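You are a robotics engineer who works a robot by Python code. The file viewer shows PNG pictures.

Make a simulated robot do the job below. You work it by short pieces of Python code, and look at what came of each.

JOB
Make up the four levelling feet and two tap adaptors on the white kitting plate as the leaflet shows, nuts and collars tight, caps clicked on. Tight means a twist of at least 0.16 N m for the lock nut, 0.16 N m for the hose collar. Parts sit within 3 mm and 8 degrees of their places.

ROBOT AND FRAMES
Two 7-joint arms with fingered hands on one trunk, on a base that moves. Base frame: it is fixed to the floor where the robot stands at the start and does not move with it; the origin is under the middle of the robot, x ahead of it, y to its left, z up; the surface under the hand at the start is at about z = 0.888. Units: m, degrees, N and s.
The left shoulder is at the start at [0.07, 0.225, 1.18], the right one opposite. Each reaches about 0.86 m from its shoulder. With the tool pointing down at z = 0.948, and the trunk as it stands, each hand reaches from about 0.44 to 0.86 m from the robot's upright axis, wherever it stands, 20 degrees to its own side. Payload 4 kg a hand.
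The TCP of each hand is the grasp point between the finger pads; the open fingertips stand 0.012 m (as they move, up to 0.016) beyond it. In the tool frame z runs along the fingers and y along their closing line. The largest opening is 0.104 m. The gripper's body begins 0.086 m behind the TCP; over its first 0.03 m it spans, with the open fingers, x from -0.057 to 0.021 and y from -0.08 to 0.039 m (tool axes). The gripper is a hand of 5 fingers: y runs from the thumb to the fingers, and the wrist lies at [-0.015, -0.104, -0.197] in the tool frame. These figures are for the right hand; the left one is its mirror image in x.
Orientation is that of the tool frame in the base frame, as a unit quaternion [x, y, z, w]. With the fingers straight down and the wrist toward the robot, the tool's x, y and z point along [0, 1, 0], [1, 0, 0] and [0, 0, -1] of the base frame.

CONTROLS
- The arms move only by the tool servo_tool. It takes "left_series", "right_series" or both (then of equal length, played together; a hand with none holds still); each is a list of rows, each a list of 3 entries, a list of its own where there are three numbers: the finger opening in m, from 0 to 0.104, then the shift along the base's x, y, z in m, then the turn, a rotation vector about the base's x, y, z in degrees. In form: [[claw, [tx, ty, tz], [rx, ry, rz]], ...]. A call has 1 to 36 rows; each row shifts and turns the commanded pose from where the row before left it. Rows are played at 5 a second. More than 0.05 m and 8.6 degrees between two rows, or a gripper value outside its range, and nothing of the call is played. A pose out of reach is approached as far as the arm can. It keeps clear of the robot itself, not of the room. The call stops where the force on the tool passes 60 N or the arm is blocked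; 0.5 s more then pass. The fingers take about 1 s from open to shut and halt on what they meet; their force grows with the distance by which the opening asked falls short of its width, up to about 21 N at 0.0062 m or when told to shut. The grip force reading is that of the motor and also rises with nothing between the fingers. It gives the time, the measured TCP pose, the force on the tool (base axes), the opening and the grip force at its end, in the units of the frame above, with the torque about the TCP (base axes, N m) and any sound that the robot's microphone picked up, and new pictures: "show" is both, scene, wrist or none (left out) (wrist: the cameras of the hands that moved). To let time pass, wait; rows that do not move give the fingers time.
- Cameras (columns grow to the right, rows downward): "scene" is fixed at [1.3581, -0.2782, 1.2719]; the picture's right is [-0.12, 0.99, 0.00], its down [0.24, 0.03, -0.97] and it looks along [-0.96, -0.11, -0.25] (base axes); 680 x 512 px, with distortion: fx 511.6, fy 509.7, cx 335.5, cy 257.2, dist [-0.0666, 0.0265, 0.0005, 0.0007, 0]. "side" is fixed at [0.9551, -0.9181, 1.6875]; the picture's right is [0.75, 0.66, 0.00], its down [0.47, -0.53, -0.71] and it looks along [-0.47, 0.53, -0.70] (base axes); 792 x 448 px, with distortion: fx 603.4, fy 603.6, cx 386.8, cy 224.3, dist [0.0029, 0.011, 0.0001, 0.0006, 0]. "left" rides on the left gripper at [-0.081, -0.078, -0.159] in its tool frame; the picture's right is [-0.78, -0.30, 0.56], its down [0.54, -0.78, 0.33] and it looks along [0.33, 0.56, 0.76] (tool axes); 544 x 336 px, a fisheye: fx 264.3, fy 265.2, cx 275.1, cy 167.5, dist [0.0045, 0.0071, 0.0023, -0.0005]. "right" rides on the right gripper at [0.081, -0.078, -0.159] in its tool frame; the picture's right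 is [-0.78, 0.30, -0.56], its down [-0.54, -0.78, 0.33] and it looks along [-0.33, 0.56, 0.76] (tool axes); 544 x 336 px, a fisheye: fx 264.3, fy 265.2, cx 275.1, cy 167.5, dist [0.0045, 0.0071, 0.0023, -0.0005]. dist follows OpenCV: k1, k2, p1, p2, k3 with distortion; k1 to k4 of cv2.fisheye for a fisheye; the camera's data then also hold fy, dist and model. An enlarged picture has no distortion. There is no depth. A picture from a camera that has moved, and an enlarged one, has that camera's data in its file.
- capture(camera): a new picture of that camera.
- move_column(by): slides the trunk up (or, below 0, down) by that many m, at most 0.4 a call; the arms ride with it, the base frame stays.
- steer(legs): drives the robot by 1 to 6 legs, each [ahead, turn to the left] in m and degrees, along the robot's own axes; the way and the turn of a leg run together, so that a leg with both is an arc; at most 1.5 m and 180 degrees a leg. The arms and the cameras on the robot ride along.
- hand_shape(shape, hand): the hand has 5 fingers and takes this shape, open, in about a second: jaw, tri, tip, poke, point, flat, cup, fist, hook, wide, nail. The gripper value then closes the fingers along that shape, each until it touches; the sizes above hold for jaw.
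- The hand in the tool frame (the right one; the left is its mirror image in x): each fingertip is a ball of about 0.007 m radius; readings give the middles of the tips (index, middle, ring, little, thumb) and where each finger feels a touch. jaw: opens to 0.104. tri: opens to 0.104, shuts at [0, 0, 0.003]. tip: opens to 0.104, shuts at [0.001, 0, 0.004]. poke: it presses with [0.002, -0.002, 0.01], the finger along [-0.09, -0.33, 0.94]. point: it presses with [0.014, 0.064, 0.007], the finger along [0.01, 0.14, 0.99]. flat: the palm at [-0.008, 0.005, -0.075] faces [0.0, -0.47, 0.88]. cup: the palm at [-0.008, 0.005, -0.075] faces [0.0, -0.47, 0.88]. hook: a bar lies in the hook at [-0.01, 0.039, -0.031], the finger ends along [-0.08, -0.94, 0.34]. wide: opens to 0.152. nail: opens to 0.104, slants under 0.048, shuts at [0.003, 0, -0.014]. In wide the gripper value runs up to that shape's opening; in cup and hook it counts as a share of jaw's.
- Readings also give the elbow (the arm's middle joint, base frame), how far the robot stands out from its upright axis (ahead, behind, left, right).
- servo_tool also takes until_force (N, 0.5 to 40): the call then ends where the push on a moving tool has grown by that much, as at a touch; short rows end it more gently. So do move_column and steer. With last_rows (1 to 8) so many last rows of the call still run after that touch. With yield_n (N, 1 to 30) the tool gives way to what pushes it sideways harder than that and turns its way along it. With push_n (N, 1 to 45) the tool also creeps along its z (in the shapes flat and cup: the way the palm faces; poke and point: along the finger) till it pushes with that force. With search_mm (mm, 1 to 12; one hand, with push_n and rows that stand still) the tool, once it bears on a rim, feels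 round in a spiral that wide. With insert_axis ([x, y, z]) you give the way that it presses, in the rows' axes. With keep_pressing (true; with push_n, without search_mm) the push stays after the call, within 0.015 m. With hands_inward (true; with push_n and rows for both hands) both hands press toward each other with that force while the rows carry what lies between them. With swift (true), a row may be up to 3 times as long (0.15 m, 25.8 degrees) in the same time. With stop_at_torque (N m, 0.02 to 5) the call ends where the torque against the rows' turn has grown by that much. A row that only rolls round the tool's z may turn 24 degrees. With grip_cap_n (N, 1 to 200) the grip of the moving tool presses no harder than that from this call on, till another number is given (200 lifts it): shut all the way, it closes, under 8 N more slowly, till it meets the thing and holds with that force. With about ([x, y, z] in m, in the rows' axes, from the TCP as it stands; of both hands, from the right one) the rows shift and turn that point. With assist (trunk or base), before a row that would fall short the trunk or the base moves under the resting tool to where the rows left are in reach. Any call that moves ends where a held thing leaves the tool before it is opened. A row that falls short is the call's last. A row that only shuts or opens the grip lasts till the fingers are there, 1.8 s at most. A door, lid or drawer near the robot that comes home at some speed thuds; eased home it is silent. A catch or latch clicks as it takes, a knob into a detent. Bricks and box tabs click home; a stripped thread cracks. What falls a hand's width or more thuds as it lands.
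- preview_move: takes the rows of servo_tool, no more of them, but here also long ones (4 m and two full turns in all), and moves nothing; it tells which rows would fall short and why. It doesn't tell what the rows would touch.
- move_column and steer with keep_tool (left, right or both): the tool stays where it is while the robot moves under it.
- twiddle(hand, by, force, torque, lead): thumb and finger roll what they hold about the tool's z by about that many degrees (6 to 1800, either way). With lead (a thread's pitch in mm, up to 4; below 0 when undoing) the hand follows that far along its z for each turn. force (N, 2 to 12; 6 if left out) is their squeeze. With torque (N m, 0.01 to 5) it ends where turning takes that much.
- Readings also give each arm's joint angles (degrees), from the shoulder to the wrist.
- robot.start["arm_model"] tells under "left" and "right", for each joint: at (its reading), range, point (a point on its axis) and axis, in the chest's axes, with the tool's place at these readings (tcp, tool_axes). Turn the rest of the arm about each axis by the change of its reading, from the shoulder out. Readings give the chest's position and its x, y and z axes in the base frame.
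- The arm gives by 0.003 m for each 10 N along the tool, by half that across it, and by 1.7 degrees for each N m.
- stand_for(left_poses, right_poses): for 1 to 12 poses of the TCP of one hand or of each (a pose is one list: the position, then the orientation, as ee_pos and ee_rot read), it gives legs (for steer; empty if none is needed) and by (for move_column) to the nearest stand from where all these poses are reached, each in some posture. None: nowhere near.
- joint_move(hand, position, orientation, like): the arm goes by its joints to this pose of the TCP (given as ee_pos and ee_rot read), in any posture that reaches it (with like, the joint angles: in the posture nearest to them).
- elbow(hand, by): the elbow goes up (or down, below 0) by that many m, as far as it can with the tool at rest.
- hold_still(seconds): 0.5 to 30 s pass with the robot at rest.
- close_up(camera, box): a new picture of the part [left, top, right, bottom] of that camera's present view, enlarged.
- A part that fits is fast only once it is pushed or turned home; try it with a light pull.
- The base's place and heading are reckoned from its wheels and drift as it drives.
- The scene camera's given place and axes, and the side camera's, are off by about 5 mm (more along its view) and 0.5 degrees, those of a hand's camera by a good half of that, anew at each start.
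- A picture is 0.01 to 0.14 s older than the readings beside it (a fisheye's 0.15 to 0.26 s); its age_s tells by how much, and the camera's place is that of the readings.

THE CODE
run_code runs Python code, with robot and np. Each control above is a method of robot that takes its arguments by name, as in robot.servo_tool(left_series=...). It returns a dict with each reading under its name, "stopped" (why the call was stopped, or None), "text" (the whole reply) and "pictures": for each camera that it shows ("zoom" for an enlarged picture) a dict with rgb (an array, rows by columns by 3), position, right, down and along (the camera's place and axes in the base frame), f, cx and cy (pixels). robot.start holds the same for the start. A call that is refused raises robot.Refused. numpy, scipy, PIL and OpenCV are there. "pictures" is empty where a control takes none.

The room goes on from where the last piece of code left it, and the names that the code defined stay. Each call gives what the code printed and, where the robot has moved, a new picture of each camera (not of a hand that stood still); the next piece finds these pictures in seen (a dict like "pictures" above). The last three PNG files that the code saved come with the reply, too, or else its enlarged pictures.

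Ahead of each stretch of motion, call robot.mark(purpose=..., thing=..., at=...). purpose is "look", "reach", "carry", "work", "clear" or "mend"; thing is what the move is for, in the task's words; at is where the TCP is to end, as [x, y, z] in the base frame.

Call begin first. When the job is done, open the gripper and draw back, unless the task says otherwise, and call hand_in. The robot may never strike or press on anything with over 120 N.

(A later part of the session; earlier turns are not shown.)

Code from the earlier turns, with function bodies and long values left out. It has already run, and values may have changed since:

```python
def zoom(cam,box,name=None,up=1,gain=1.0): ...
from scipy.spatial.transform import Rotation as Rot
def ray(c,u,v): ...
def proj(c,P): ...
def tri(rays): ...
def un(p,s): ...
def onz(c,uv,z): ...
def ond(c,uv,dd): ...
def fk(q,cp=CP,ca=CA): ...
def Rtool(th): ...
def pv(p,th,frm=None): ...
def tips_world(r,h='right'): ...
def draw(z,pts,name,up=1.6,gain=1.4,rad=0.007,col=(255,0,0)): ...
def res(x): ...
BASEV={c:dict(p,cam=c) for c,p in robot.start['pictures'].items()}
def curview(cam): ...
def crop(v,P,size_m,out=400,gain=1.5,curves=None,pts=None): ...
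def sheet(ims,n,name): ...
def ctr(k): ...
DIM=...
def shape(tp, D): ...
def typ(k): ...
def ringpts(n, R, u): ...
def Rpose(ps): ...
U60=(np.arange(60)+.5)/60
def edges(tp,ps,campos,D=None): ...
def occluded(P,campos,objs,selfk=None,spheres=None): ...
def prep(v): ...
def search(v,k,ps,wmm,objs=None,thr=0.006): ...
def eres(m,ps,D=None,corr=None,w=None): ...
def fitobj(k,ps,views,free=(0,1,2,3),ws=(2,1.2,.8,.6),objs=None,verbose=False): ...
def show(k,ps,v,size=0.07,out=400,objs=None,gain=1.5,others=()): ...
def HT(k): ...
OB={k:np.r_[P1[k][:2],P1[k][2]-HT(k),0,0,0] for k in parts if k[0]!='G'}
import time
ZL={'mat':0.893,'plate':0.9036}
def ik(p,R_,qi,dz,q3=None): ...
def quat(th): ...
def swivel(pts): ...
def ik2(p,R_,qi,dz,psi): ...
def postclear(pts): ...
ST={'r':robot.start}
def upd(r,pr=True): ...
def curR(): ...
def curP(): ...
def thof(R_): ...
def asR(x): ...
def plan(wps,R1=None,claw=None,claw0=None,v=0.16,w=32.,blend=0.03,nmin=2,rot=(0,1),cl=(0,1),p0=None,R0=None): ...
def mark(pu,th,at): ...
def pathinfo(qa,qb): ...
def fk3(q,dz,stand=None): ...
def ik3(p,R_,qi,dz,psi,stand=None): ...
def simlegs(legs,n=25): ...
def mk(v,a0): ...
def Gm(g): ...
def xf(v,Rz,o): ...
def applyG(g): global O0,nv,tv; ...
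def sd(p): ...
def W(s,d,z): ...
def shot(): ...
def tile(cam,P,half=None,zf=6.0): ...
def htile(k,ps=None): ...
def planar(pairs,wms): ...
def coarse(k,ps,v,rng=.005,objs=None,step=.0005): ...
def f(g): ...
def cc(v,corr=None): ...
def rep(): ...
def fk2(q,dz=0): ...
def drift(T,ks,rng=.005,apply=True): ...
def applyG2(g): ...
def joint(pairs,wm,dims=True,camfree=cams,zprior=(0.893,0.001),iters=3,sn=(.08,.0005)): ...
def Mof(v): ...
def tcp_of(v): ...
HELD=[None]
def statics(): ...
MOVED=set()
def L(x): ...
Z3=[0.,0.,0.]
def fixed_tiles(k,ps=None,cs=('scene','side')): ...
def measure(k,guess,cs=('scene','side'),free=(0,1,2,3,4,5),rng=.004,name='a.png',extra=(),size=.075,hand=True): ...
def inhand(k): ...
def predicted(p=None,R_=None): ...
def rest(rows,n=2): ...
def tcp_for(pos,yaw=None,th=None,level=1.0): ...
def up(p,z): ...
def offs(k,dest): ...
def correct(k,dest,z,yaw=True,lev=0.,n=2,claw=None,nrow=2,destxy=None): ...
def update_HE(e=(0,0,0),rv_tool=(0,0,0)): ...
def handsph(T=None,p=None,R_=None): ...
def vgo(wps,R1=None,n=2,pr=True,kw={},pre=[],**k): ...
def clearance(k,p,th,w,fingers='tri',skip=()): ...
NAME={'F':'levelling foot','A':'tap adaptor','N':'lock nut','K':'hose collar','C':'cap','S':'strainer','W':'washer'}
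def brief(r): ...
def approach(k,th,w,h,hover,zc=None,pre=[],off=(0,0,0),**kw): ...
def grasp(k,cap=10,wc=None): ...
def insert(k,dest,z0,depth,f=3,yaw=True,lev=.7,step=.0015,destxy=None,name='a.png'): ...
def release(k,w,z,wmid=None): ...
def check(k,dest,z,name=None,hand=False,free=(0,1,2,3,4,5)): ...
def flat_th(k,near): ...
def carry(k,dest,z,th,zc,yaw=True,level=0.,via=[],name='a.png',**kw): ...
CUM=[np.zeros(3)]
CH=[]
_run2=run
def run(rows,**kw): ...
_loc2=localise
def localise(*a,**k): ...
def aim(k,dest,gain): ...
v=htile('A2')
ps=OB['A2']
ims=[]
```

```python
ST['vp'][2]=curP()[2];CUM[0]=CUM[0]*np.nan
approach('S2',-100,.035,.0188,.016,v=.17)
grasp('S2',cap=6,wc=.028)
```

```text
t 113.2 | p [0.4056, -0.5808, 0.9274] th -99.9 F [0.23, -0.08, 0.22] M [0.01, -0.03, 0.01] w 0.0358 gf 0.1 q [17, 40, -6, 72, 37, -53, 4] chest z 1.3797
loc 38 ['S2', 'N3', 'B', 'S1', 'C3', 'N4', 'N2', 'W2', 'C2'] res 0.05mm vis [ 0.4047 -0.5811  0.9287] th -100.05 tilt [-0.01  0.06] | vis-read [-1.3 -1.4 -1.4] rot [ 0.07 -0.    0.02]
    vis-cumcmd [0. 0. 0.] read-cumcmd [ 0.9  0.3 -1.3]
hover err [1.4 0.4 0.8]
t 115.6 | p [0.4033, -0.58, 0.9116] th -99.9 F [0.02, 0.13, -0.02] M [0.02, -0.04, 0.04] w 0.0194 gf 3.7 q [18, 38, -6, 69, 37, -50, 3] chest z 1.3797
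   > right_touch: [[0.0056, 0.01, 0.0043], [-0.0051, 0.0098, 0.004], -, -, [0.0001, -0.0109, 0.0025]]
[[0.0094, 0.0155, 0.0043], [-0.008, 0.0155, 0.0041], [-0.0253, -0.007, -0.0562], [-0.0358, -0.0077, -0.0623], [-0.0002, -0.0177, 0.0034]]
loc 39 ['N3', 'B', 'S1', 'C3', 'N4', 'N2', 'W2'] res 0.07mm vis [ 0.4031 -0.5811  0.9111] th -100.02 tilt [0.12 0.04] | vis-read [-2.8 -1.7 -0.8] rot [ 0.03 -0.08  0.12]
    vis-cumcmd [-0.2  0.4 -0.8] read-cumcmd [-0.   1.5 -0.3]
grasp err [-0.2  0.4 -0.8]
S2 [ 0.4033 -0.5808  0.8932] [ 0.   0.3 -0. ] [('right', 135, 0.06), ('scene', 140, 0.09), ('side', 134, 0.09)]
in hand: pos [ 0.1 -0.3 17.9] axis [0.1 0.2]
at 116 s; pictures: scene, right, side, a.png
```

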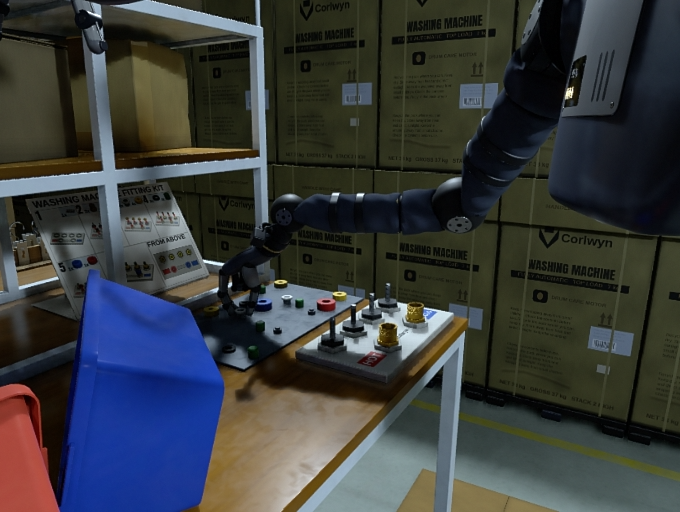

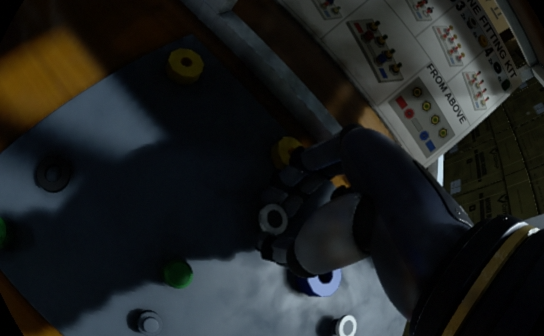

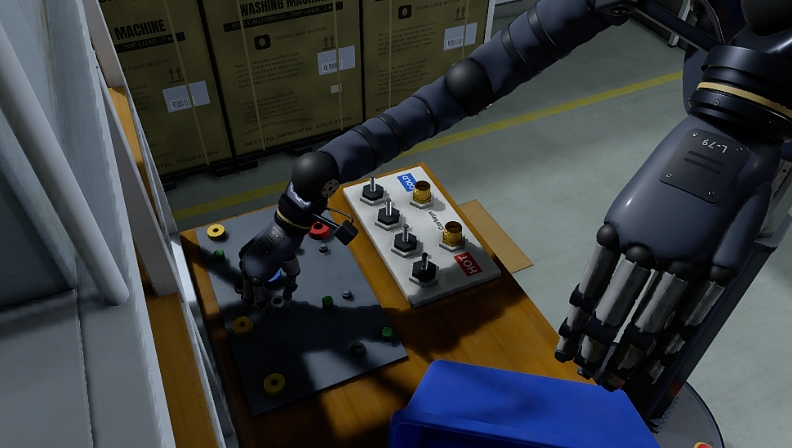

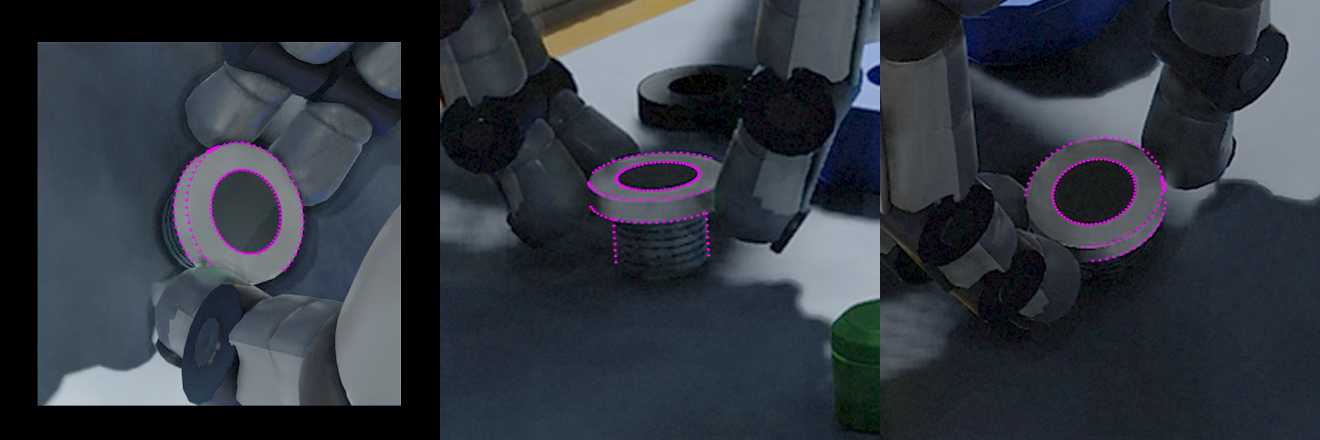

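```python
RIM=ZL['plate']+DIM['AH'];BIAS=np.array([0,-.0008,0])
carry('S2','A2',RIM-.002,-100,.992,yaw=False,v=.18,blend=.02)
```

```text
t 119.8 | p [0.5324, -0.2865, 0.9577] th -99.9 F [-0.02, -0.16, 0.04] M [-0.02, 0.0, 0.01] w 0.0164 gf 6.2 q [-48, 28, 18, 136, 19, -55, 23] chest z 1.3797
   > right_touch: [[0.0058, 0.0113, 0.0041], [-0.0061, 0.0104, 0.0044], -, -, [-0.0002, -0.0112, 0.0032]]
loc 40 ['A2', 'Q2', 'F3', 'P4', 'A1', 'Q1', 'P1', 'C4', 'B'] res 0.07mm vis [ 0.5331 -0.2865  0.9589] th -100.05 tilt [-0.03 -0.01] | vis-read [-1.1  0.  -0.6] rot [-0.05 -0.01 -0.14]
    vis-cumcmd [ 0.7 -0.1 -0.1] read-cumcmd [-0.  -0.  -1.3]
S2 [ 0.5329 -0.287   0.9407] [0.  1.5 0.3] [('right', 124, 0.06), ('scene', 134, 0.05), ('side', 81, 0.07)]
in hand: pos [-0.1  0.5 18.2] axis [0.5 1.4]
offset to A2 xy mm [ 0.57 -2.  ] z 0.9407 yaw -5.2 tilt [1.5 0.3]
at 120 s; pictures: scene, right, side, a.png
```

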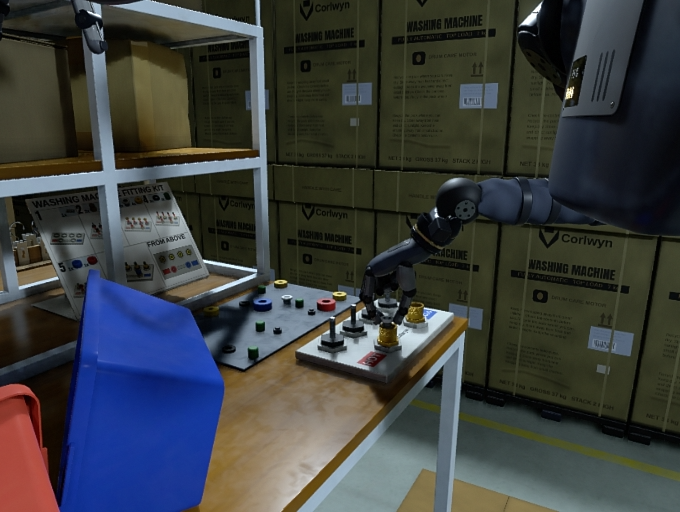

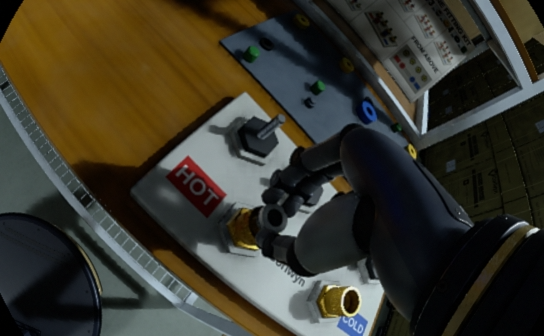

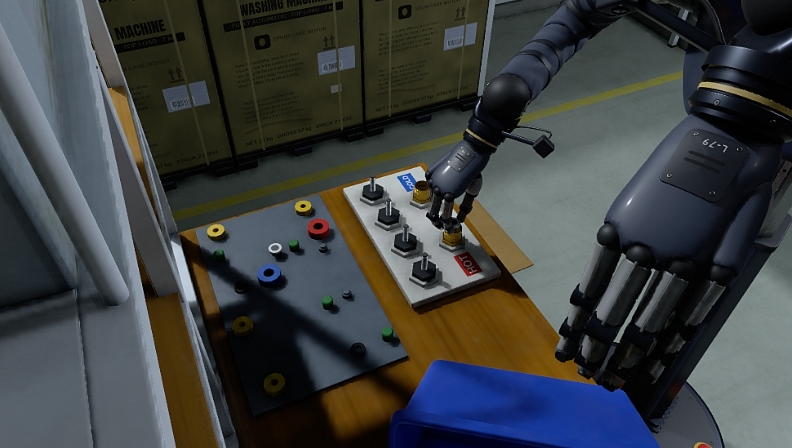

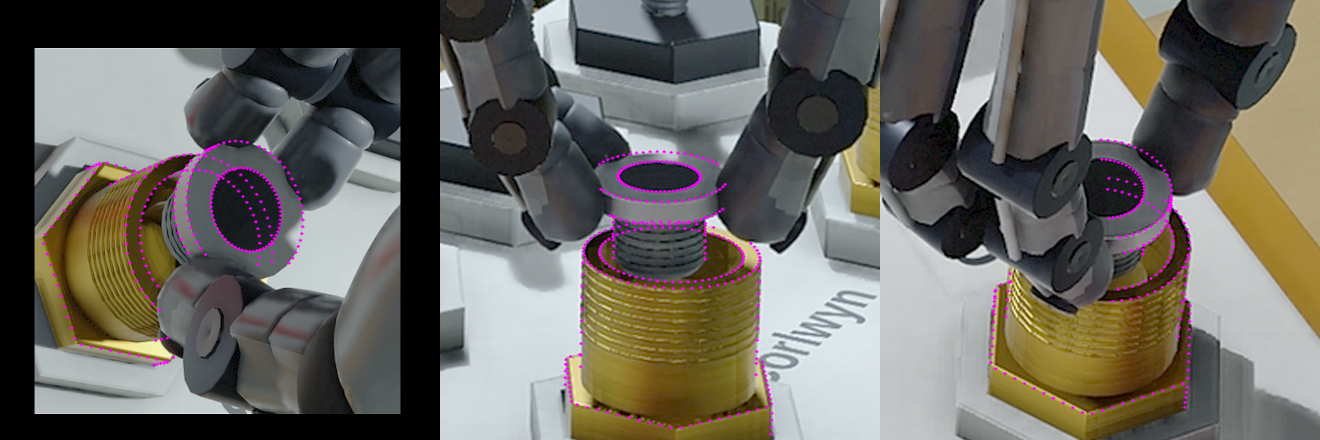

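```python
def nudge(k,dest,z,gain=1.,lev=.7,nrow=3,name='a.png',size=.055,yaw=False):
    rows,p1,R1=correct(k,dest,z,yaw=yaw,lev=lev,destxy=aim(k,dest,gain),nrow=nrow);run(rest(rows))
    localise();measure(k,predicted(),extra=[dest],rng=.002,name=name,size=size);inhand(k);offs(k,dest)
    return np.linalg.norm(OB[k][:2]-OB[dest][:2])
nudge('S2','A2',RIM-.0058,.9)
```

```text
t 120.9 | p [0.5337, -0.2852, 0.9536] th -99.9 F [-0.03, -0.01, 0.01] M [-0.02, 0.0, -0.01] w 0.0171 gf 5.6 q [-48, 28, 18, 135, 18, -53, 23] chest z 1.3797
   > right_touch: [[0.0058, 0.0105, 0.0041], [-0.0052, 0.009, 0.0027], -, -, [-0.0003, -0.0112, 0.0031]]
loc 41 ['A2', 'Q2', 'F3', 'P4', 'A1', 'Q1', 'P1', 'C4', 'B'] res 0.06mm vis [ 0.5323 -0.2857  0.9545] th -100.06 tilt [ 0.08 -0.96] | vis-read [-1.6 -0.9 -0.4] rot [-0.02  0.03  0.09]
    vis-cumcmd [ 0.5 -1.3 -0.3] read-cumcmd [ 1.9 -0.9 -1.2]
S2 [ 0.5318 -0.2863  0.9366] [ 0.  -0.4  2.7] [('right', 128, 0.05), ('scene', 135, 0.08), ('side', 80, 0.07)]
in hand: pos [-0.5  0.4 17.8] axis [2.8 0.1]
offset to A2 xy mm [-0.55 -1.29] z 0.9366 yaw -5.2 tilt [-0.4  2.7]
at 121 s; pictures: scene, right, side, a.png
```

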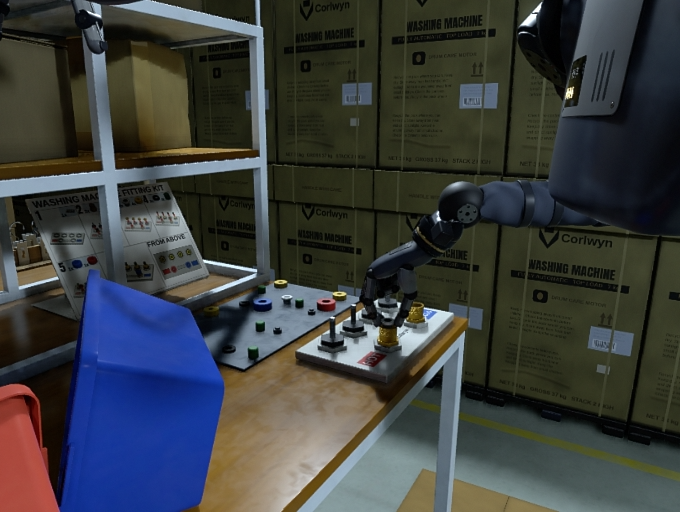

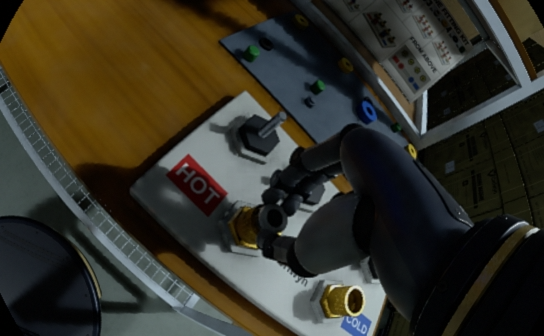

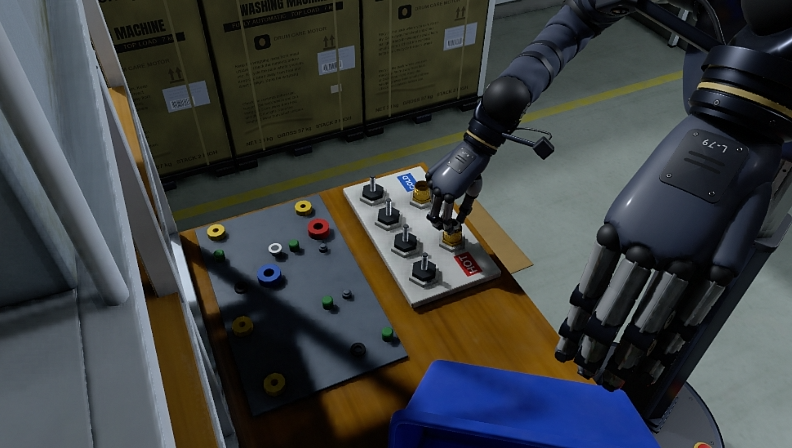

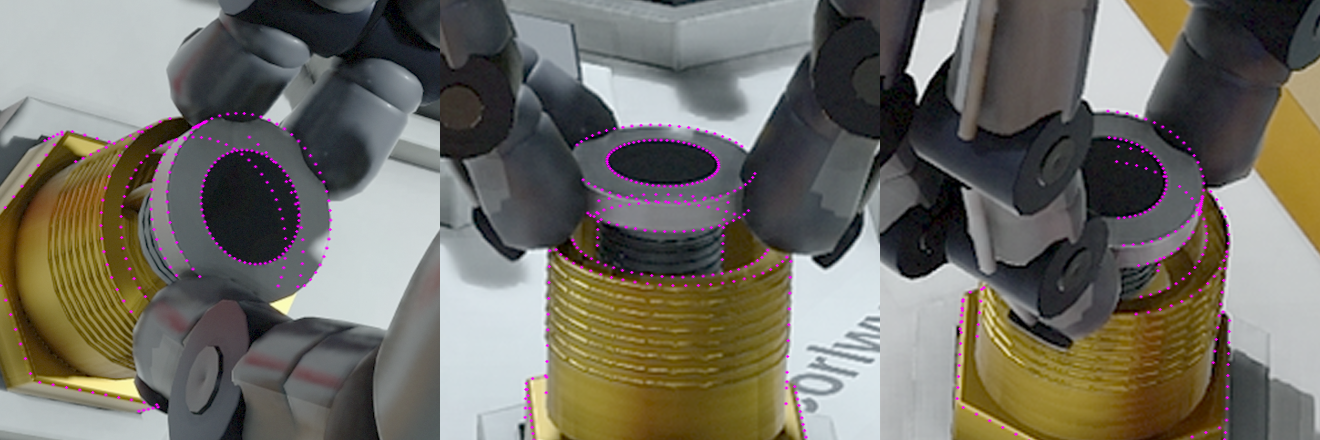

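```python
def shift(k,dest,d,name='a.png',size=.055):
    run(rest([[ST['claw'],L(np.array(d)/2),Z3]]*2));localise();measure(k,predicted(),extra=[dest],rng=.002,name=name,size=size);inhand(k);offs(k,dest)
shift('S2','A2',[.0002,.0011,.0002])
```

```text
t 121.8 | p [0.5324, -0.2837, 0.9542] th -99.9 F [-0.13, 0.02, -0.55] M [-0.01, 0.02, -0.02] w 0.0171 gf 6.4 q [-49, 27, 18, 135, 18, -53, 23] chest z 1.3797
   > right_touch: [[0.0059, 0.0114, 0.0042], [-0.0045, 0.0102, 0.0025], -, -, [-0.0002, -0.0109, 0.0032]]
loc 42 ['A2', 'Q2', 'F3', 'P4', 'A1', 'Q1', 'P1', 'C4', 'B'] res 0.06mm vis [ 0.5334 -0.2839  0.955 ] th -100.07 tilt [ 0.08 -0.93] | vis-read [-0.4 -1.  -0.2] rot [ 0.02 -0.04  0.03]
    vis-cumcmd [ 1.4 -0.6  0. ] read-cumcmd [ 0.4 -0.5 -0.8]
S2 [ 0.5329 -0.2845  0.9372] [-0.  -0.3  2.7] [('right', 128, 0.05), ('scene', 136, 0.09), ('side', 81, 0.06)]
in hand: pos [-0.4  0.4 17.8] axis [2.9 0.1]
offset to A2 xy mm [0.58 0.52] z 0.9372 yaw -5.2 tilt [-0.3  2.7]
at 122 s; pictures: scene, side, a.png
```

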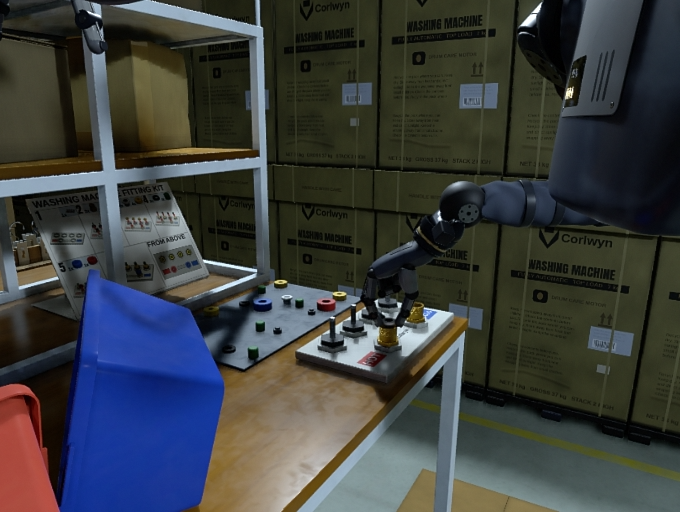

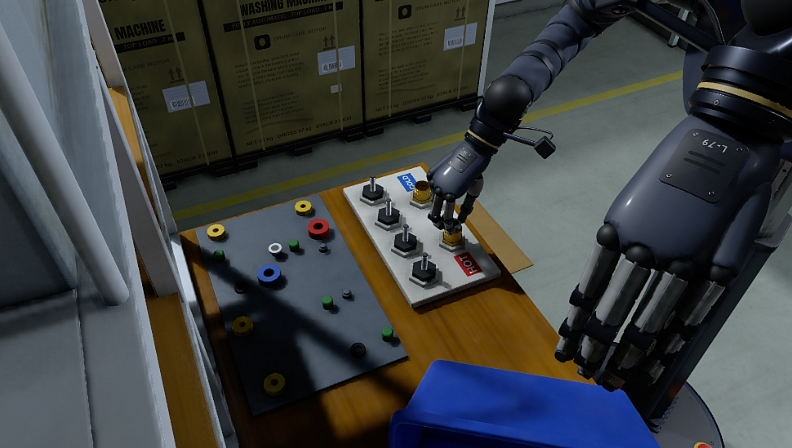

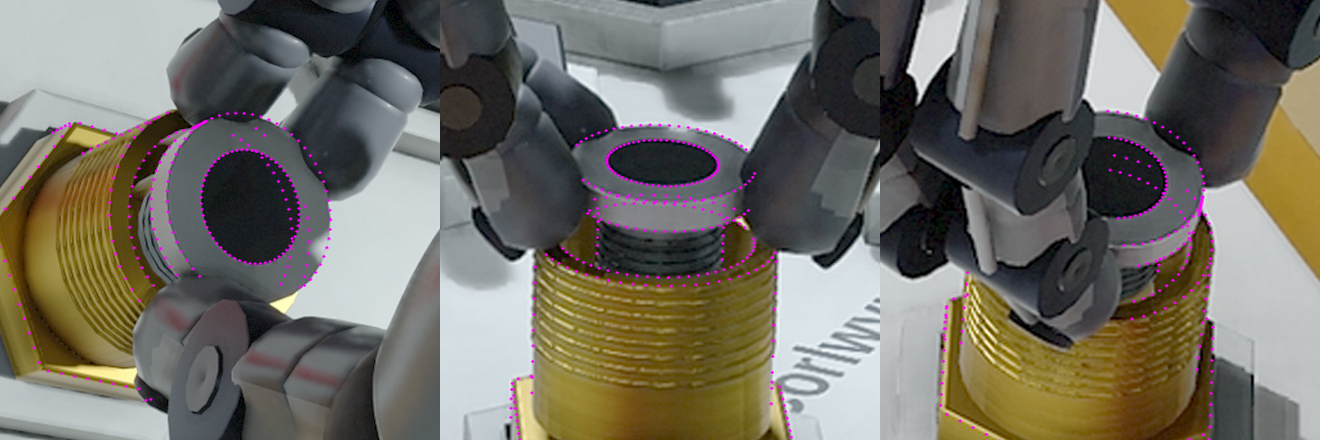

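```python
shift('S2','A2',[-.0007,-.0004,-.0004])
```

```text
t 122.7 | p [0.5327, -0.2826, 0.9541] th -99.9 F [0.32, 0.04, 0.54] M [-0.01, -0.04, 0.01] w 0.0172 gf 5.9 q [-49, 27, 18, 135, 18, -53, 23] chest z 1.3797
   > right_touch: [[0.0064, 0.0108, 0.0041], [-0.0065, 0.0102, 0.0052], -, -, [0.0005, -0.011, 0.0034]]
loc 43 ['A2', 'Q2', 'F3', 'P4', 'A1', 'Q1', 'P1', 'C4', 'B'] res 0.06mm vis [ 0.5324 -0.2843  0.954 ] th -100.07 tilt [ 0.11 -0.96] | vis-read [-1.3 -0.6 -0.2] rot [-0.02 -0.04 -0.03]
    vis-cumcmd [ 1.  -0.6 -0.6] read-cumcmd [ 1.4  1.  -0.5]
S2 [ 0.5317 -0.2849  0.9363] [-0.  -0.5  2.8] [('right', 128, 0.05), ('scene', 133, 0.08), ('side', 82, 0.16)]
in hand: pos [-0.7  0.5 17.7] axis [ 2.9 -0.1]
offset to A2 xy mm [-0.65  0.07] z 0.9363 yaw -5.2 tilt [-0.5  2.8]
at 123 s; pictures: scene, side, a.png
```

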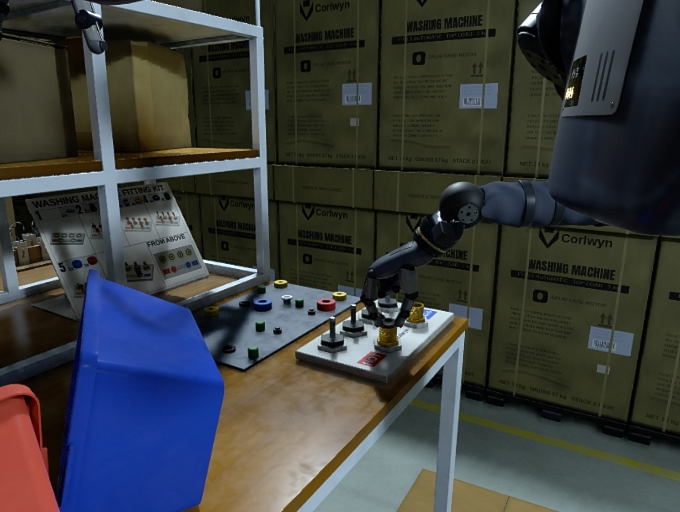

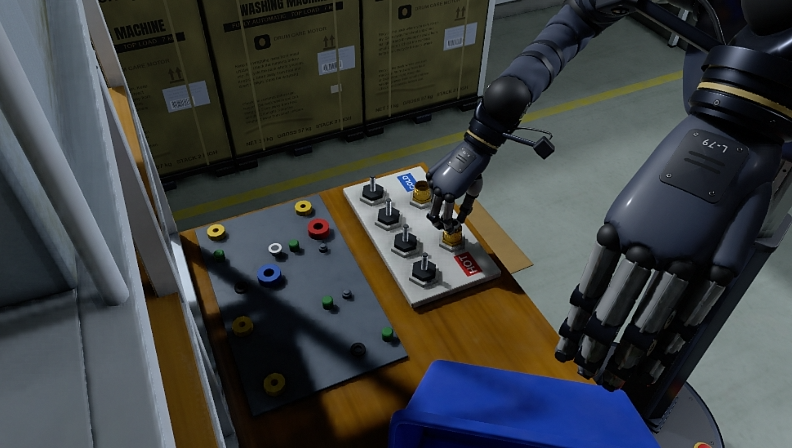

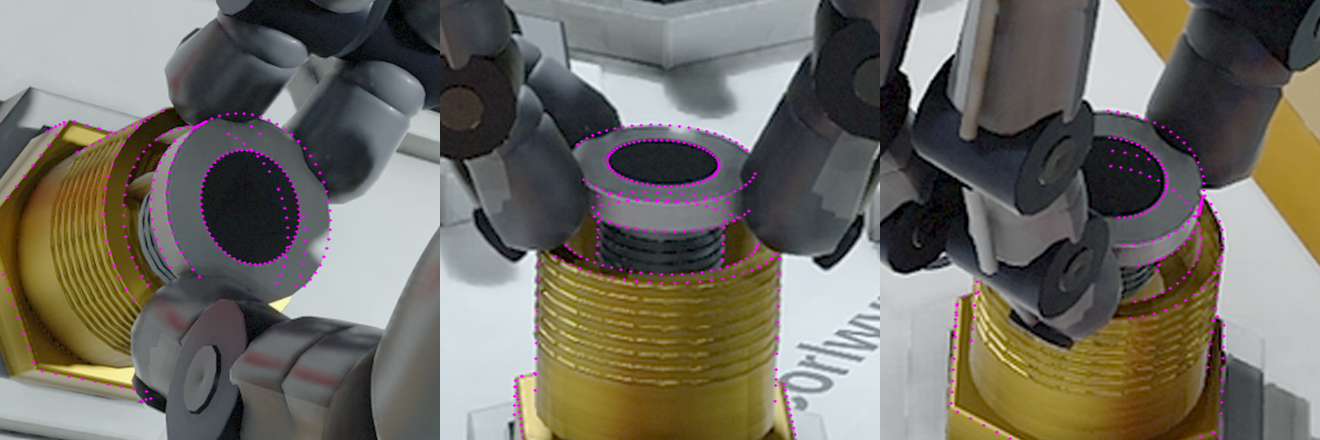

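```python
def letgo(k,w,n=3):
    mark('clear',NAME[typ(k)],ST['vp']);run([[w,Z3,Z3]]*n+[[w,Z3,Z3]]*1);HELD[0]=None;localise()
def view(P,size=.055,name='a.png',curves=None,out=500,gain=1.9):
    P=np.asarray(P);vs=[tile('right',P,half=max(24,264*size*.55/np.linalg.norm(P-BASEV['right']['position']))),tile('scene',P),tile('side',P)];vs=[v for v in vs if v is not None]
    sheet([crop(v,P,size,out,gain,curves=curves) for v in vs],len(vs),name);return vs
def circ(c,r): return np.c_[ringpts(0,r,U60)[0],np.zeros(60)]+np.asarray(c)
letgo('S2',.032)
vs=view(up(OB['A2'],RIM),curves=[circ(up(OB['A2'],RIM-.0054),.00693)])
```

```text
t 124.5 | p [0.5326, -0.2825, 0.9539] th -99.9 F [-0.1, 0.14, 0.21] M [-0.01, -0.03, 0.05] w 0.0318 gf 0.0 q [-49, 27, 18, 135, 18, -53, 23] chest z 1.3797
loc 44 ['A2', 'Q2', 'F3', 'P4', 'A1', 'Q1', 'P1', 'C4', 'B'] res 0.06mm vis [ 0.5323 -0.2842  0.9539] th -100.07 tilt [ 0.1  -0.93] | vis-read [-1.4 -0.6 -0.2] rot [-0.01 -0.02 -0.02]
    vis-cumcmd [ 0.9 -0.5 -0.7] read-cumcmd [ 1.3  1.1 -0.7]
at 125 s; pictures: scene, right, side, a.png
```

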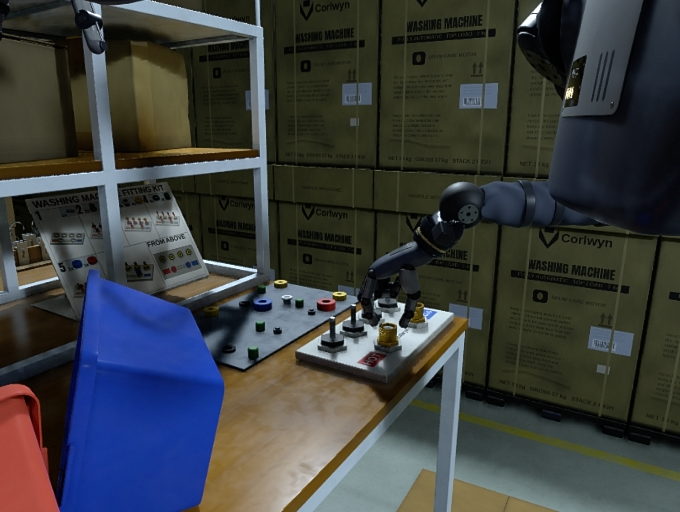

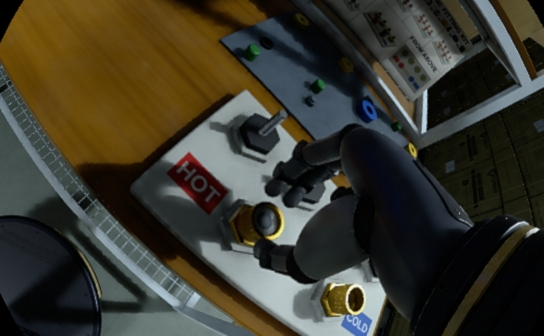

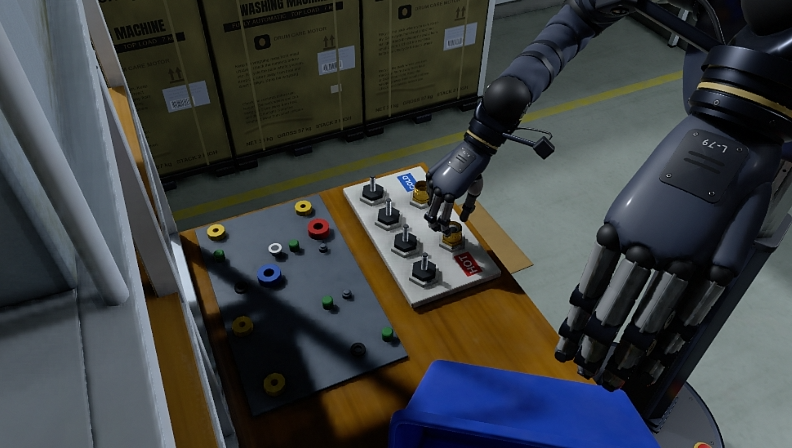

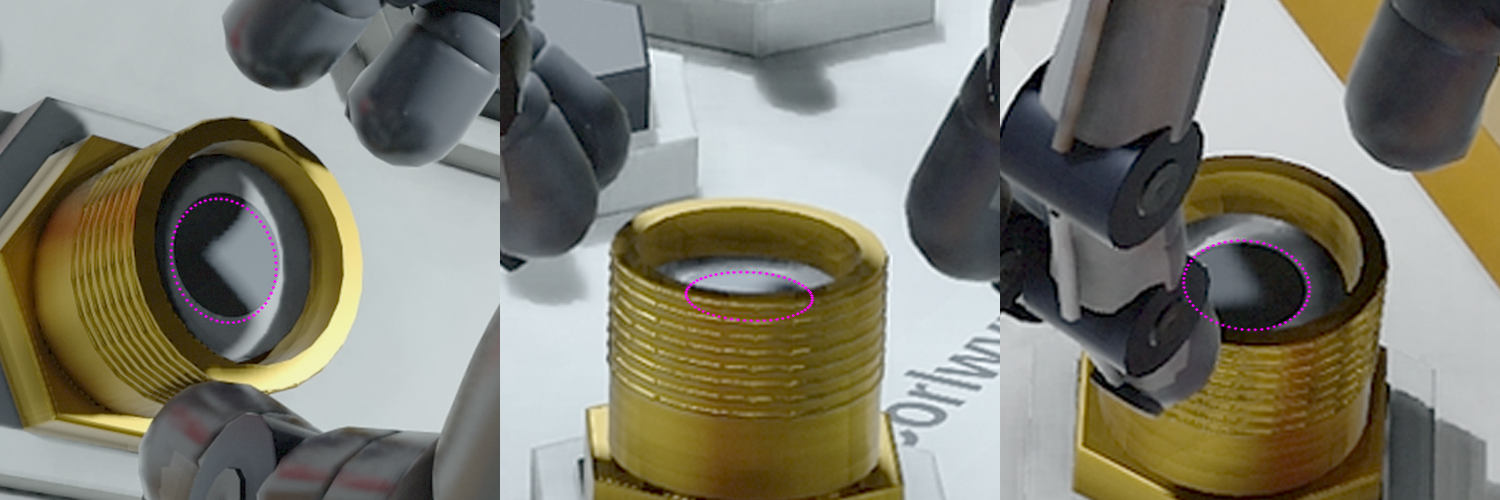

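```python
del OB['S2'];MOVED.discard('S2')
for th in(-66,-70,-74,-78): print(th,[(float(a),b) for a,b in clearance('S1',OB['S1'][:3]+[0,0,.0188],th,.032)])
approach('S1',-75,.032,.0188,.016,zc=.985,v=.17)
view(OB['S1'][:3]+[0,0,.02],.1);print(ST['r']['right_fingertips'])
```

```text
-66 [(2.4, 'B'), (9.0, 'C1'), (40.0, 'R')]
-70 [(2.2, 'B'), (7.4, 'C1'), (38.6, 'R')]
-74 [(2.3, 'B'), (5.8, 'C1'), (37.4, 'R')]
-78 [(2.6, 'B'), (4.3, 'C1'), (36.3, 'R')]
t 128.4 | p [0.3095, -0.507, 0.9272] th -74.7 F [0.43, -0.32, 0.2] M [0.01, -0.04, 0.04] w 0.0319 gf 0.0 q [13, 55, -8, 58, 85, -51, -49] chest z 1.3797
loc 45 ['S1', 'C1', 'B', 'R', 'W1', 'N2', 'N3', 'C3', 'N4'] res 0.05mm vis [ 0.3096 -0.5063  0.927 ] th -74.78 tilt [0.16 0.12] | vis-read [-2.3 -1.6 -1.7] rot [ 0.11  0.02 -0.08]
    vis-cumcmd [-0.7 -0.9 -1.6] read-cumcmd [-0.8 -1.6 -1.4]
hover err [-1.7 -0.3 -0.9]
[[0.0092, 0.0229, 0.0035], [-0.0092, 0.023, 0.0043], [-0.0246, -0.0077, -0.0551], [-0.0365, -0.0084, -0.0621], [0.0002, -0.0243, 0.0025]]
at 128 s; pictures: scene, right, side, a.png
```

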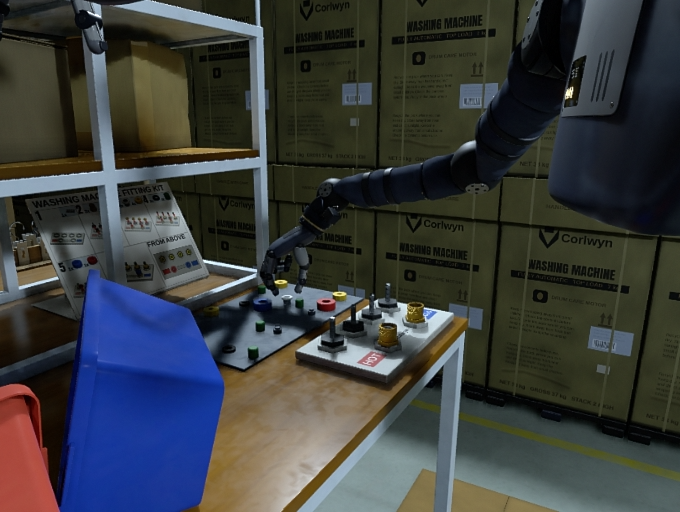

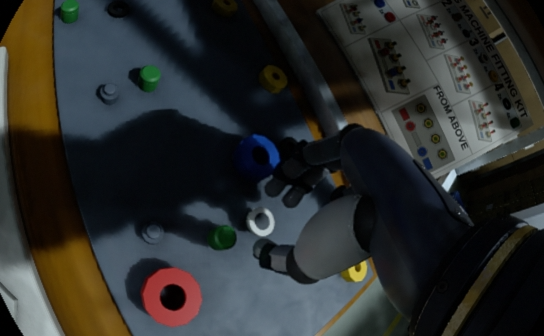

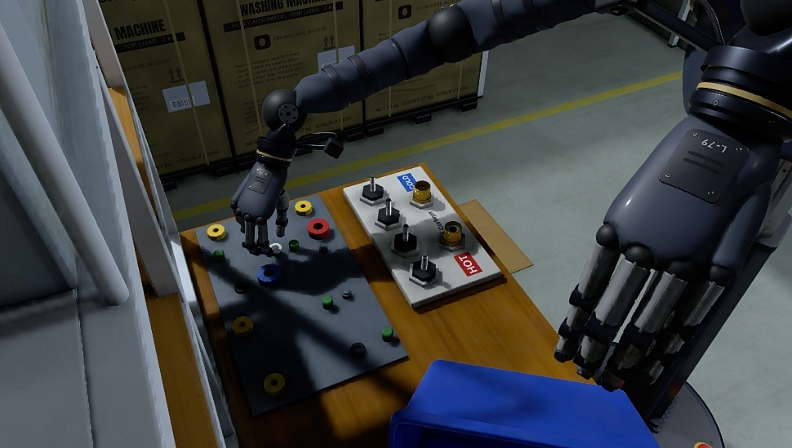

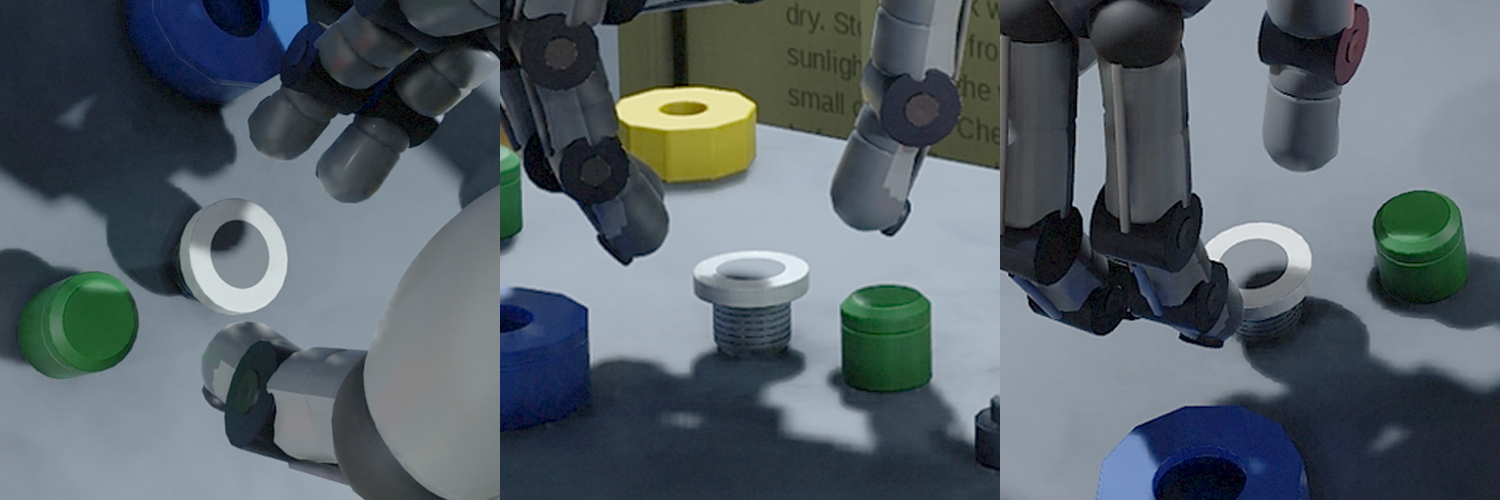

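```python
def approach(k,th,w,h,hover,zc=None,pre=[],off=(0,0,0),**kw):
    tgt=OB[k][:3]+[0,0,h]-Rtool(th)@np.array(off);mark('reach',NAME[typ(k)],tgt)
    p0=ST['vp']+sum([np.array(x[1]) for x in pre],np.zeros(3));zc=max(p0[2],tgt[2]+hover) if zc is None else zc
    wps=([up(p0,zc)] if zc>p0[2]+.002 else [])+([up(tgt,max(zc-.01,tgt[2]+hover+.008))])+[tgt+[0,0,hover]]
    vgo(wps,th,claw=w,rot=(.1,.85),cl=(.1,.8),pre=pre,**kw);localise();ST['he']=ST['vp']-tgt-[0,0,hover];print('hover err',(ST['he']*1e3).round(1));ST['tgt']=tgt;ST['th']=th
def grasp(k,cap=10,wc=None,size=.075):
    R1=ST['th'] if np.degrees(Rot.from_matrix(asR(ST['th'])@ST['vR'].T).magnitude())>.8 else None
    rows=plan([ST['tgt']],R1,p0=ST['vp']-.3*ST['he'],R0=ST['vR'],v=.07,nmin=3)
    run(rest(rows,1)+([[wc,Z3,Z3]] if wc else [])+[[0.,Z3,Z3]],grip_cap_n=cap);print(ST['r']['right_fingertips'])
    HELD[0]=k;MOVED.add(k);localise();print('grasp err',((ST['vp']-ST['tgt'])*1e3).round(1));measure(k,OB[k],rng=.003,size=size);inhand(k)
ST['he']=np.array([-.0017,-.0003,-.0009])
grasp('S1',cap=6,wc=.028)
assert np.abs(ST['ih'][0][:2]).max()<.0025 and np.abs(np.degrees(ST['ih'][1][:2,2])).max()<4
BIAS=np.zeros(3)
carry('S1','A1',RIM-.002,-100,.992,yaw=False,v=.18,blend=.02)
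```

```text
t 130.6 | p [0.3108, -0.5051, 0.9126] th -74.7 F [-0.01, -0.03, 0.29] M [0.01, 0.05, 0.02] w 0.0165 gf 4.6 q [13, 54, -8, 56, 85, -50, -52] chest z 1.3797
   > right_touch: [[0.0061, 0.0084, 0.0039], [-0.0063, 0.0085, 0.0045], -, -, [0.0006, -0.0117, 0.0029]]
[[0.01, 0.015, 0.0042], [-0.0088, 0.0134, 0.0045], [-0.0248, -0.0066, -0.0564], [-0.0359, -0.0082, -0.0631], [-0.0004, -0.0185, 0.003]]
loc 46 ['C1', 'B', 'R', 'N2', 'W1', 'N3', 'C3'] res 0.05mm vis [ 0.3104 -0.5056  0.9126] th -74.82 tilt [0.12 0.06] | vis-read [-1.9 -0.2 -0.5] rot [ 0.01 -0.02 -0.15]
    vis-cumcmd [-1.1 -0.5 -0.6] read-cumcmd [-0.7  0.1 -0.6]
grasp err [-0.9  0.3  0.7]
S1 [ 0.3107 -0.5043  0.8934] [-0.5 -0.4  0.1] [('right', 134, 0.04), ('scene', 146, 0.06), ('side', 87, 0.14)]
in hand: pos [ 0.6 -1.2 19.2] axis [ 0.4 -0.3]
t 134.5 | p [0.4258, -0.2362, 0.958] th -100.0 F [-0.1, -0.28, -0.13] M [-0.01, -0.01, -0.02] w 0.0169 gf 6.0 q [-51, 18, 42, 125, 49, -53, -12] chest z 1.3808
   > right_touch: [[0.006, 0.0105, 0.0043], [-0.0059, 0.0093, 0.0041], -, -, [0.001, -0.0119, 0.0028]]
loc 47 ['A1', 'Q1', 'F2', 'A2', 'P2', 'Q2', 'F4', 'P3', 'F3'] res 0.07mm vis [ 0.4242 -0.2369  0.958 ] th -100.17 tilt [ 0.2  -0.05] | vis-read [-1.4 -1.2 -2.3] rot [ 0.02 -0.04  0.04]
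    vis-cumcmd [ 0.8 -0.  -2.2] read-cumcmd [ 2.4  0.7 -2.2]
S1 [ 0.4246 -0.2363  0.9389] [-25.9   0.7   1.8] [('right', 127, 0.04), ('scene', 138, 0.07), ('side', 91, 0.05)]
in hand: pos [ 0.2 -0.7 19. ] axis [2.1 0.4]
offset to A1 xy mm [ 1.43 -0.02] z 0.9389 yaw 28.2 tilt [0.7 1.8]
at 135 s; pictures: scene, right, side, a.png
```

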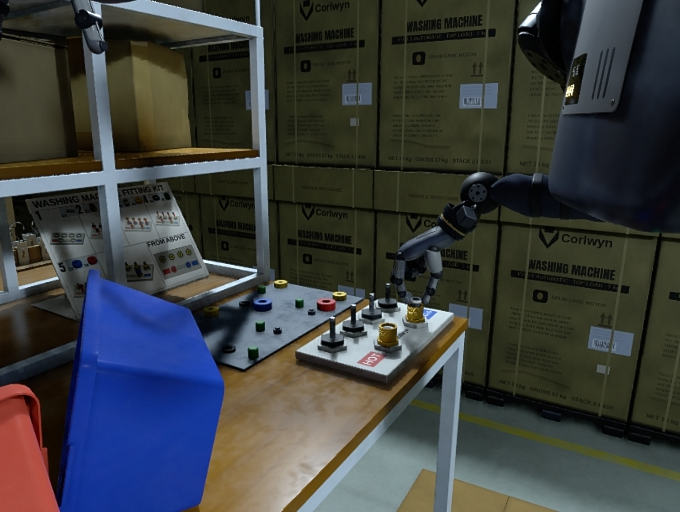

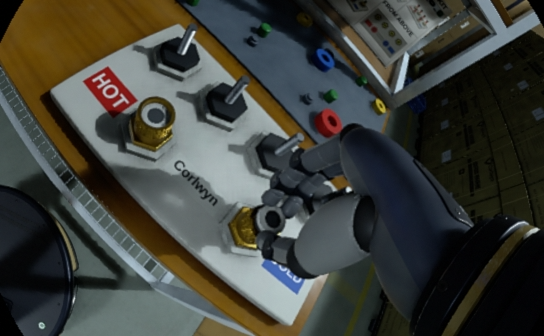

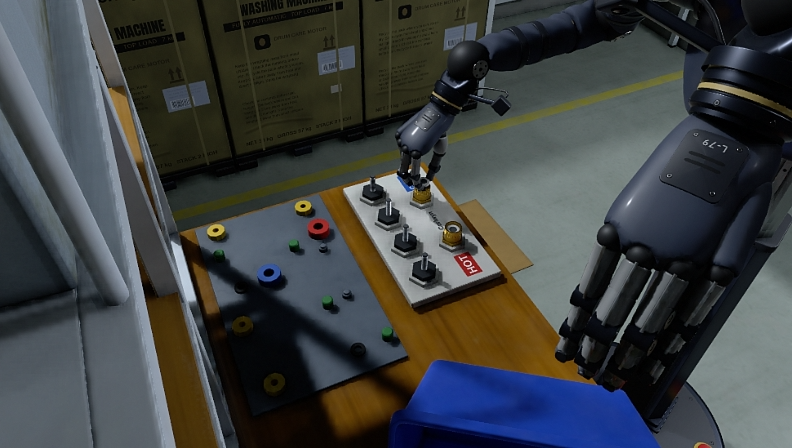

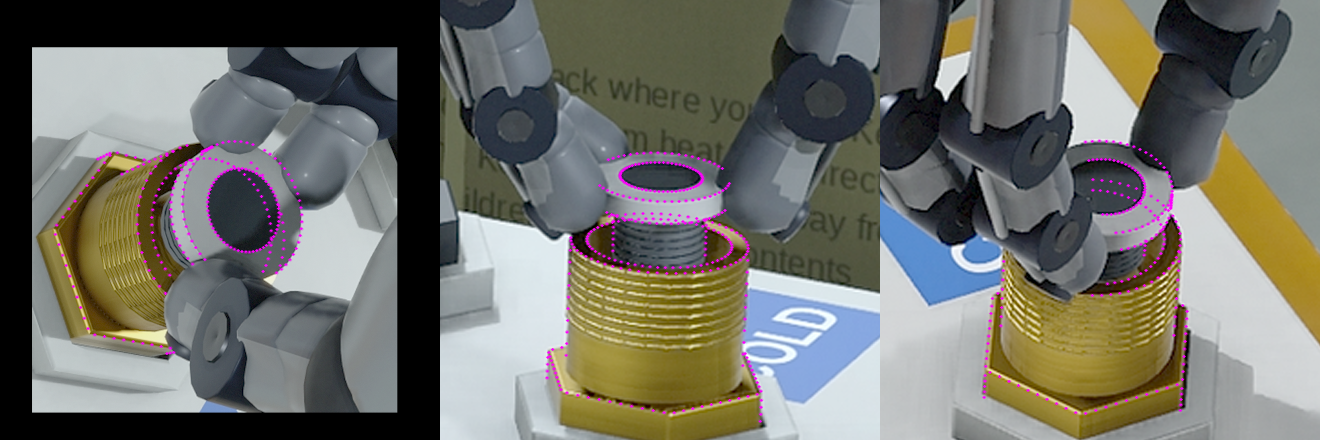

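```python
def midoff(k,dest,h): return (OB[k][:3]+Rpose(OB[k])@[0,0,h])[:2]-OB[dest][:2]
def centre(k,dest,z,h,tol=.00055,tries=4,g0=.85):
    for i in range(tries):
        e=midoff(k,dest,h);dz=z-OB[k][2]
        print('mid offset',(e*1e3).round(2),'dz %.2f'%(dz*1e3))
        if np.linalg.norm(e)<tol and abs(dz)<.0011: return True
        g=g0 if i==0 else .65
        shift(k,dest,np.r_[-e*g,dz*g])
    e=midoff(k,dest,h);print('mid offset',(e*1e3).round(2));return np.linalg.norm(e)<tol
if centre('S1','A1',.9360,.009):
    letgo('S1',.032);vs=view(up(OB['A1'],RIM),curves=[circ(up(OB['A1'],RIM-.0054),.00693)])
```

```text
mid offset [ 1.72 -0.14] dz -2.92
t 135.4 | p [0.4223, -0.2357, 0.9557] th -100.1 F [0.26, 0.14, -0.25] M [-0.01, 0.01, -0.02] w 0.0169 gf 5.9 q [-51, 19, 42, 124, 50, -52, -12] chest z 1.3808
   > right_touch: [[0.0065, 0.0101, 0.0043], [-0.0061, 0.0091, 0.0042], -, -, [0.0009, -0.012, 0.0032]]
loc 48 ['A1', 'Q1', 'F2', 'P2', 'A2', 'F4', 'Q2', 'P3', 'F1'] res 0.08mm vis [ 0.4228 -0.2364  0.9565] th -100.18 tilt [ 0.17 -0.09] | vis-read [-1.3 -2.1 -0.8] rot [ 0.03  0.02 -0.02]
    vis-cumcmd [ 0.8  0.4 -1.2] read-cumcmd [ 0.3  1.1 -2. ]
S1 [ 0.4229 -0.2358  0.9371] [-25.9   1.    2. ] [('right', 129, 0.05), ('scene', 135, 0.07), ('side', 88, 0.08)]
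in hand: pos [-0.1 -0.6 19.4] axis [2.3 0.7]
offset to A1 xy mm [-0.33  0.46] z 0.9371 yaw 28.2 tilt [1. 2.]
mid offset [-0.03  0.3 ] dz -1.06
t 137.4 | p [0.4222, -0.2359, 0.9557] th -100.0 F [-0.23, 0.19, -0.02] M [0.01, 0.0, -0.01] w 0.0319 gf 0.0 q [-51, 19, 42, 124, 50, -52, -12] chest z 1.3808
loc 49 ['A1', 'Q1', 'F2', 'A2', 'P2', 'F1', 'F4', 'Q2', 'P3'] res 0.07mm vis [ 0.4225 -0.2365  0.9562] th -100.17 tilt [ 0.16 -0.06] | vis-read [-1.6 -2.1 -1.1] rot [ 0.06  0.01 -0.03]
    vis-cumcmd [ 0.5  0.2 -1.4] read-cumcmd [ 0.2  0.9 -2. ]
at 137 s; pictures: scene, right, side, a.png
```

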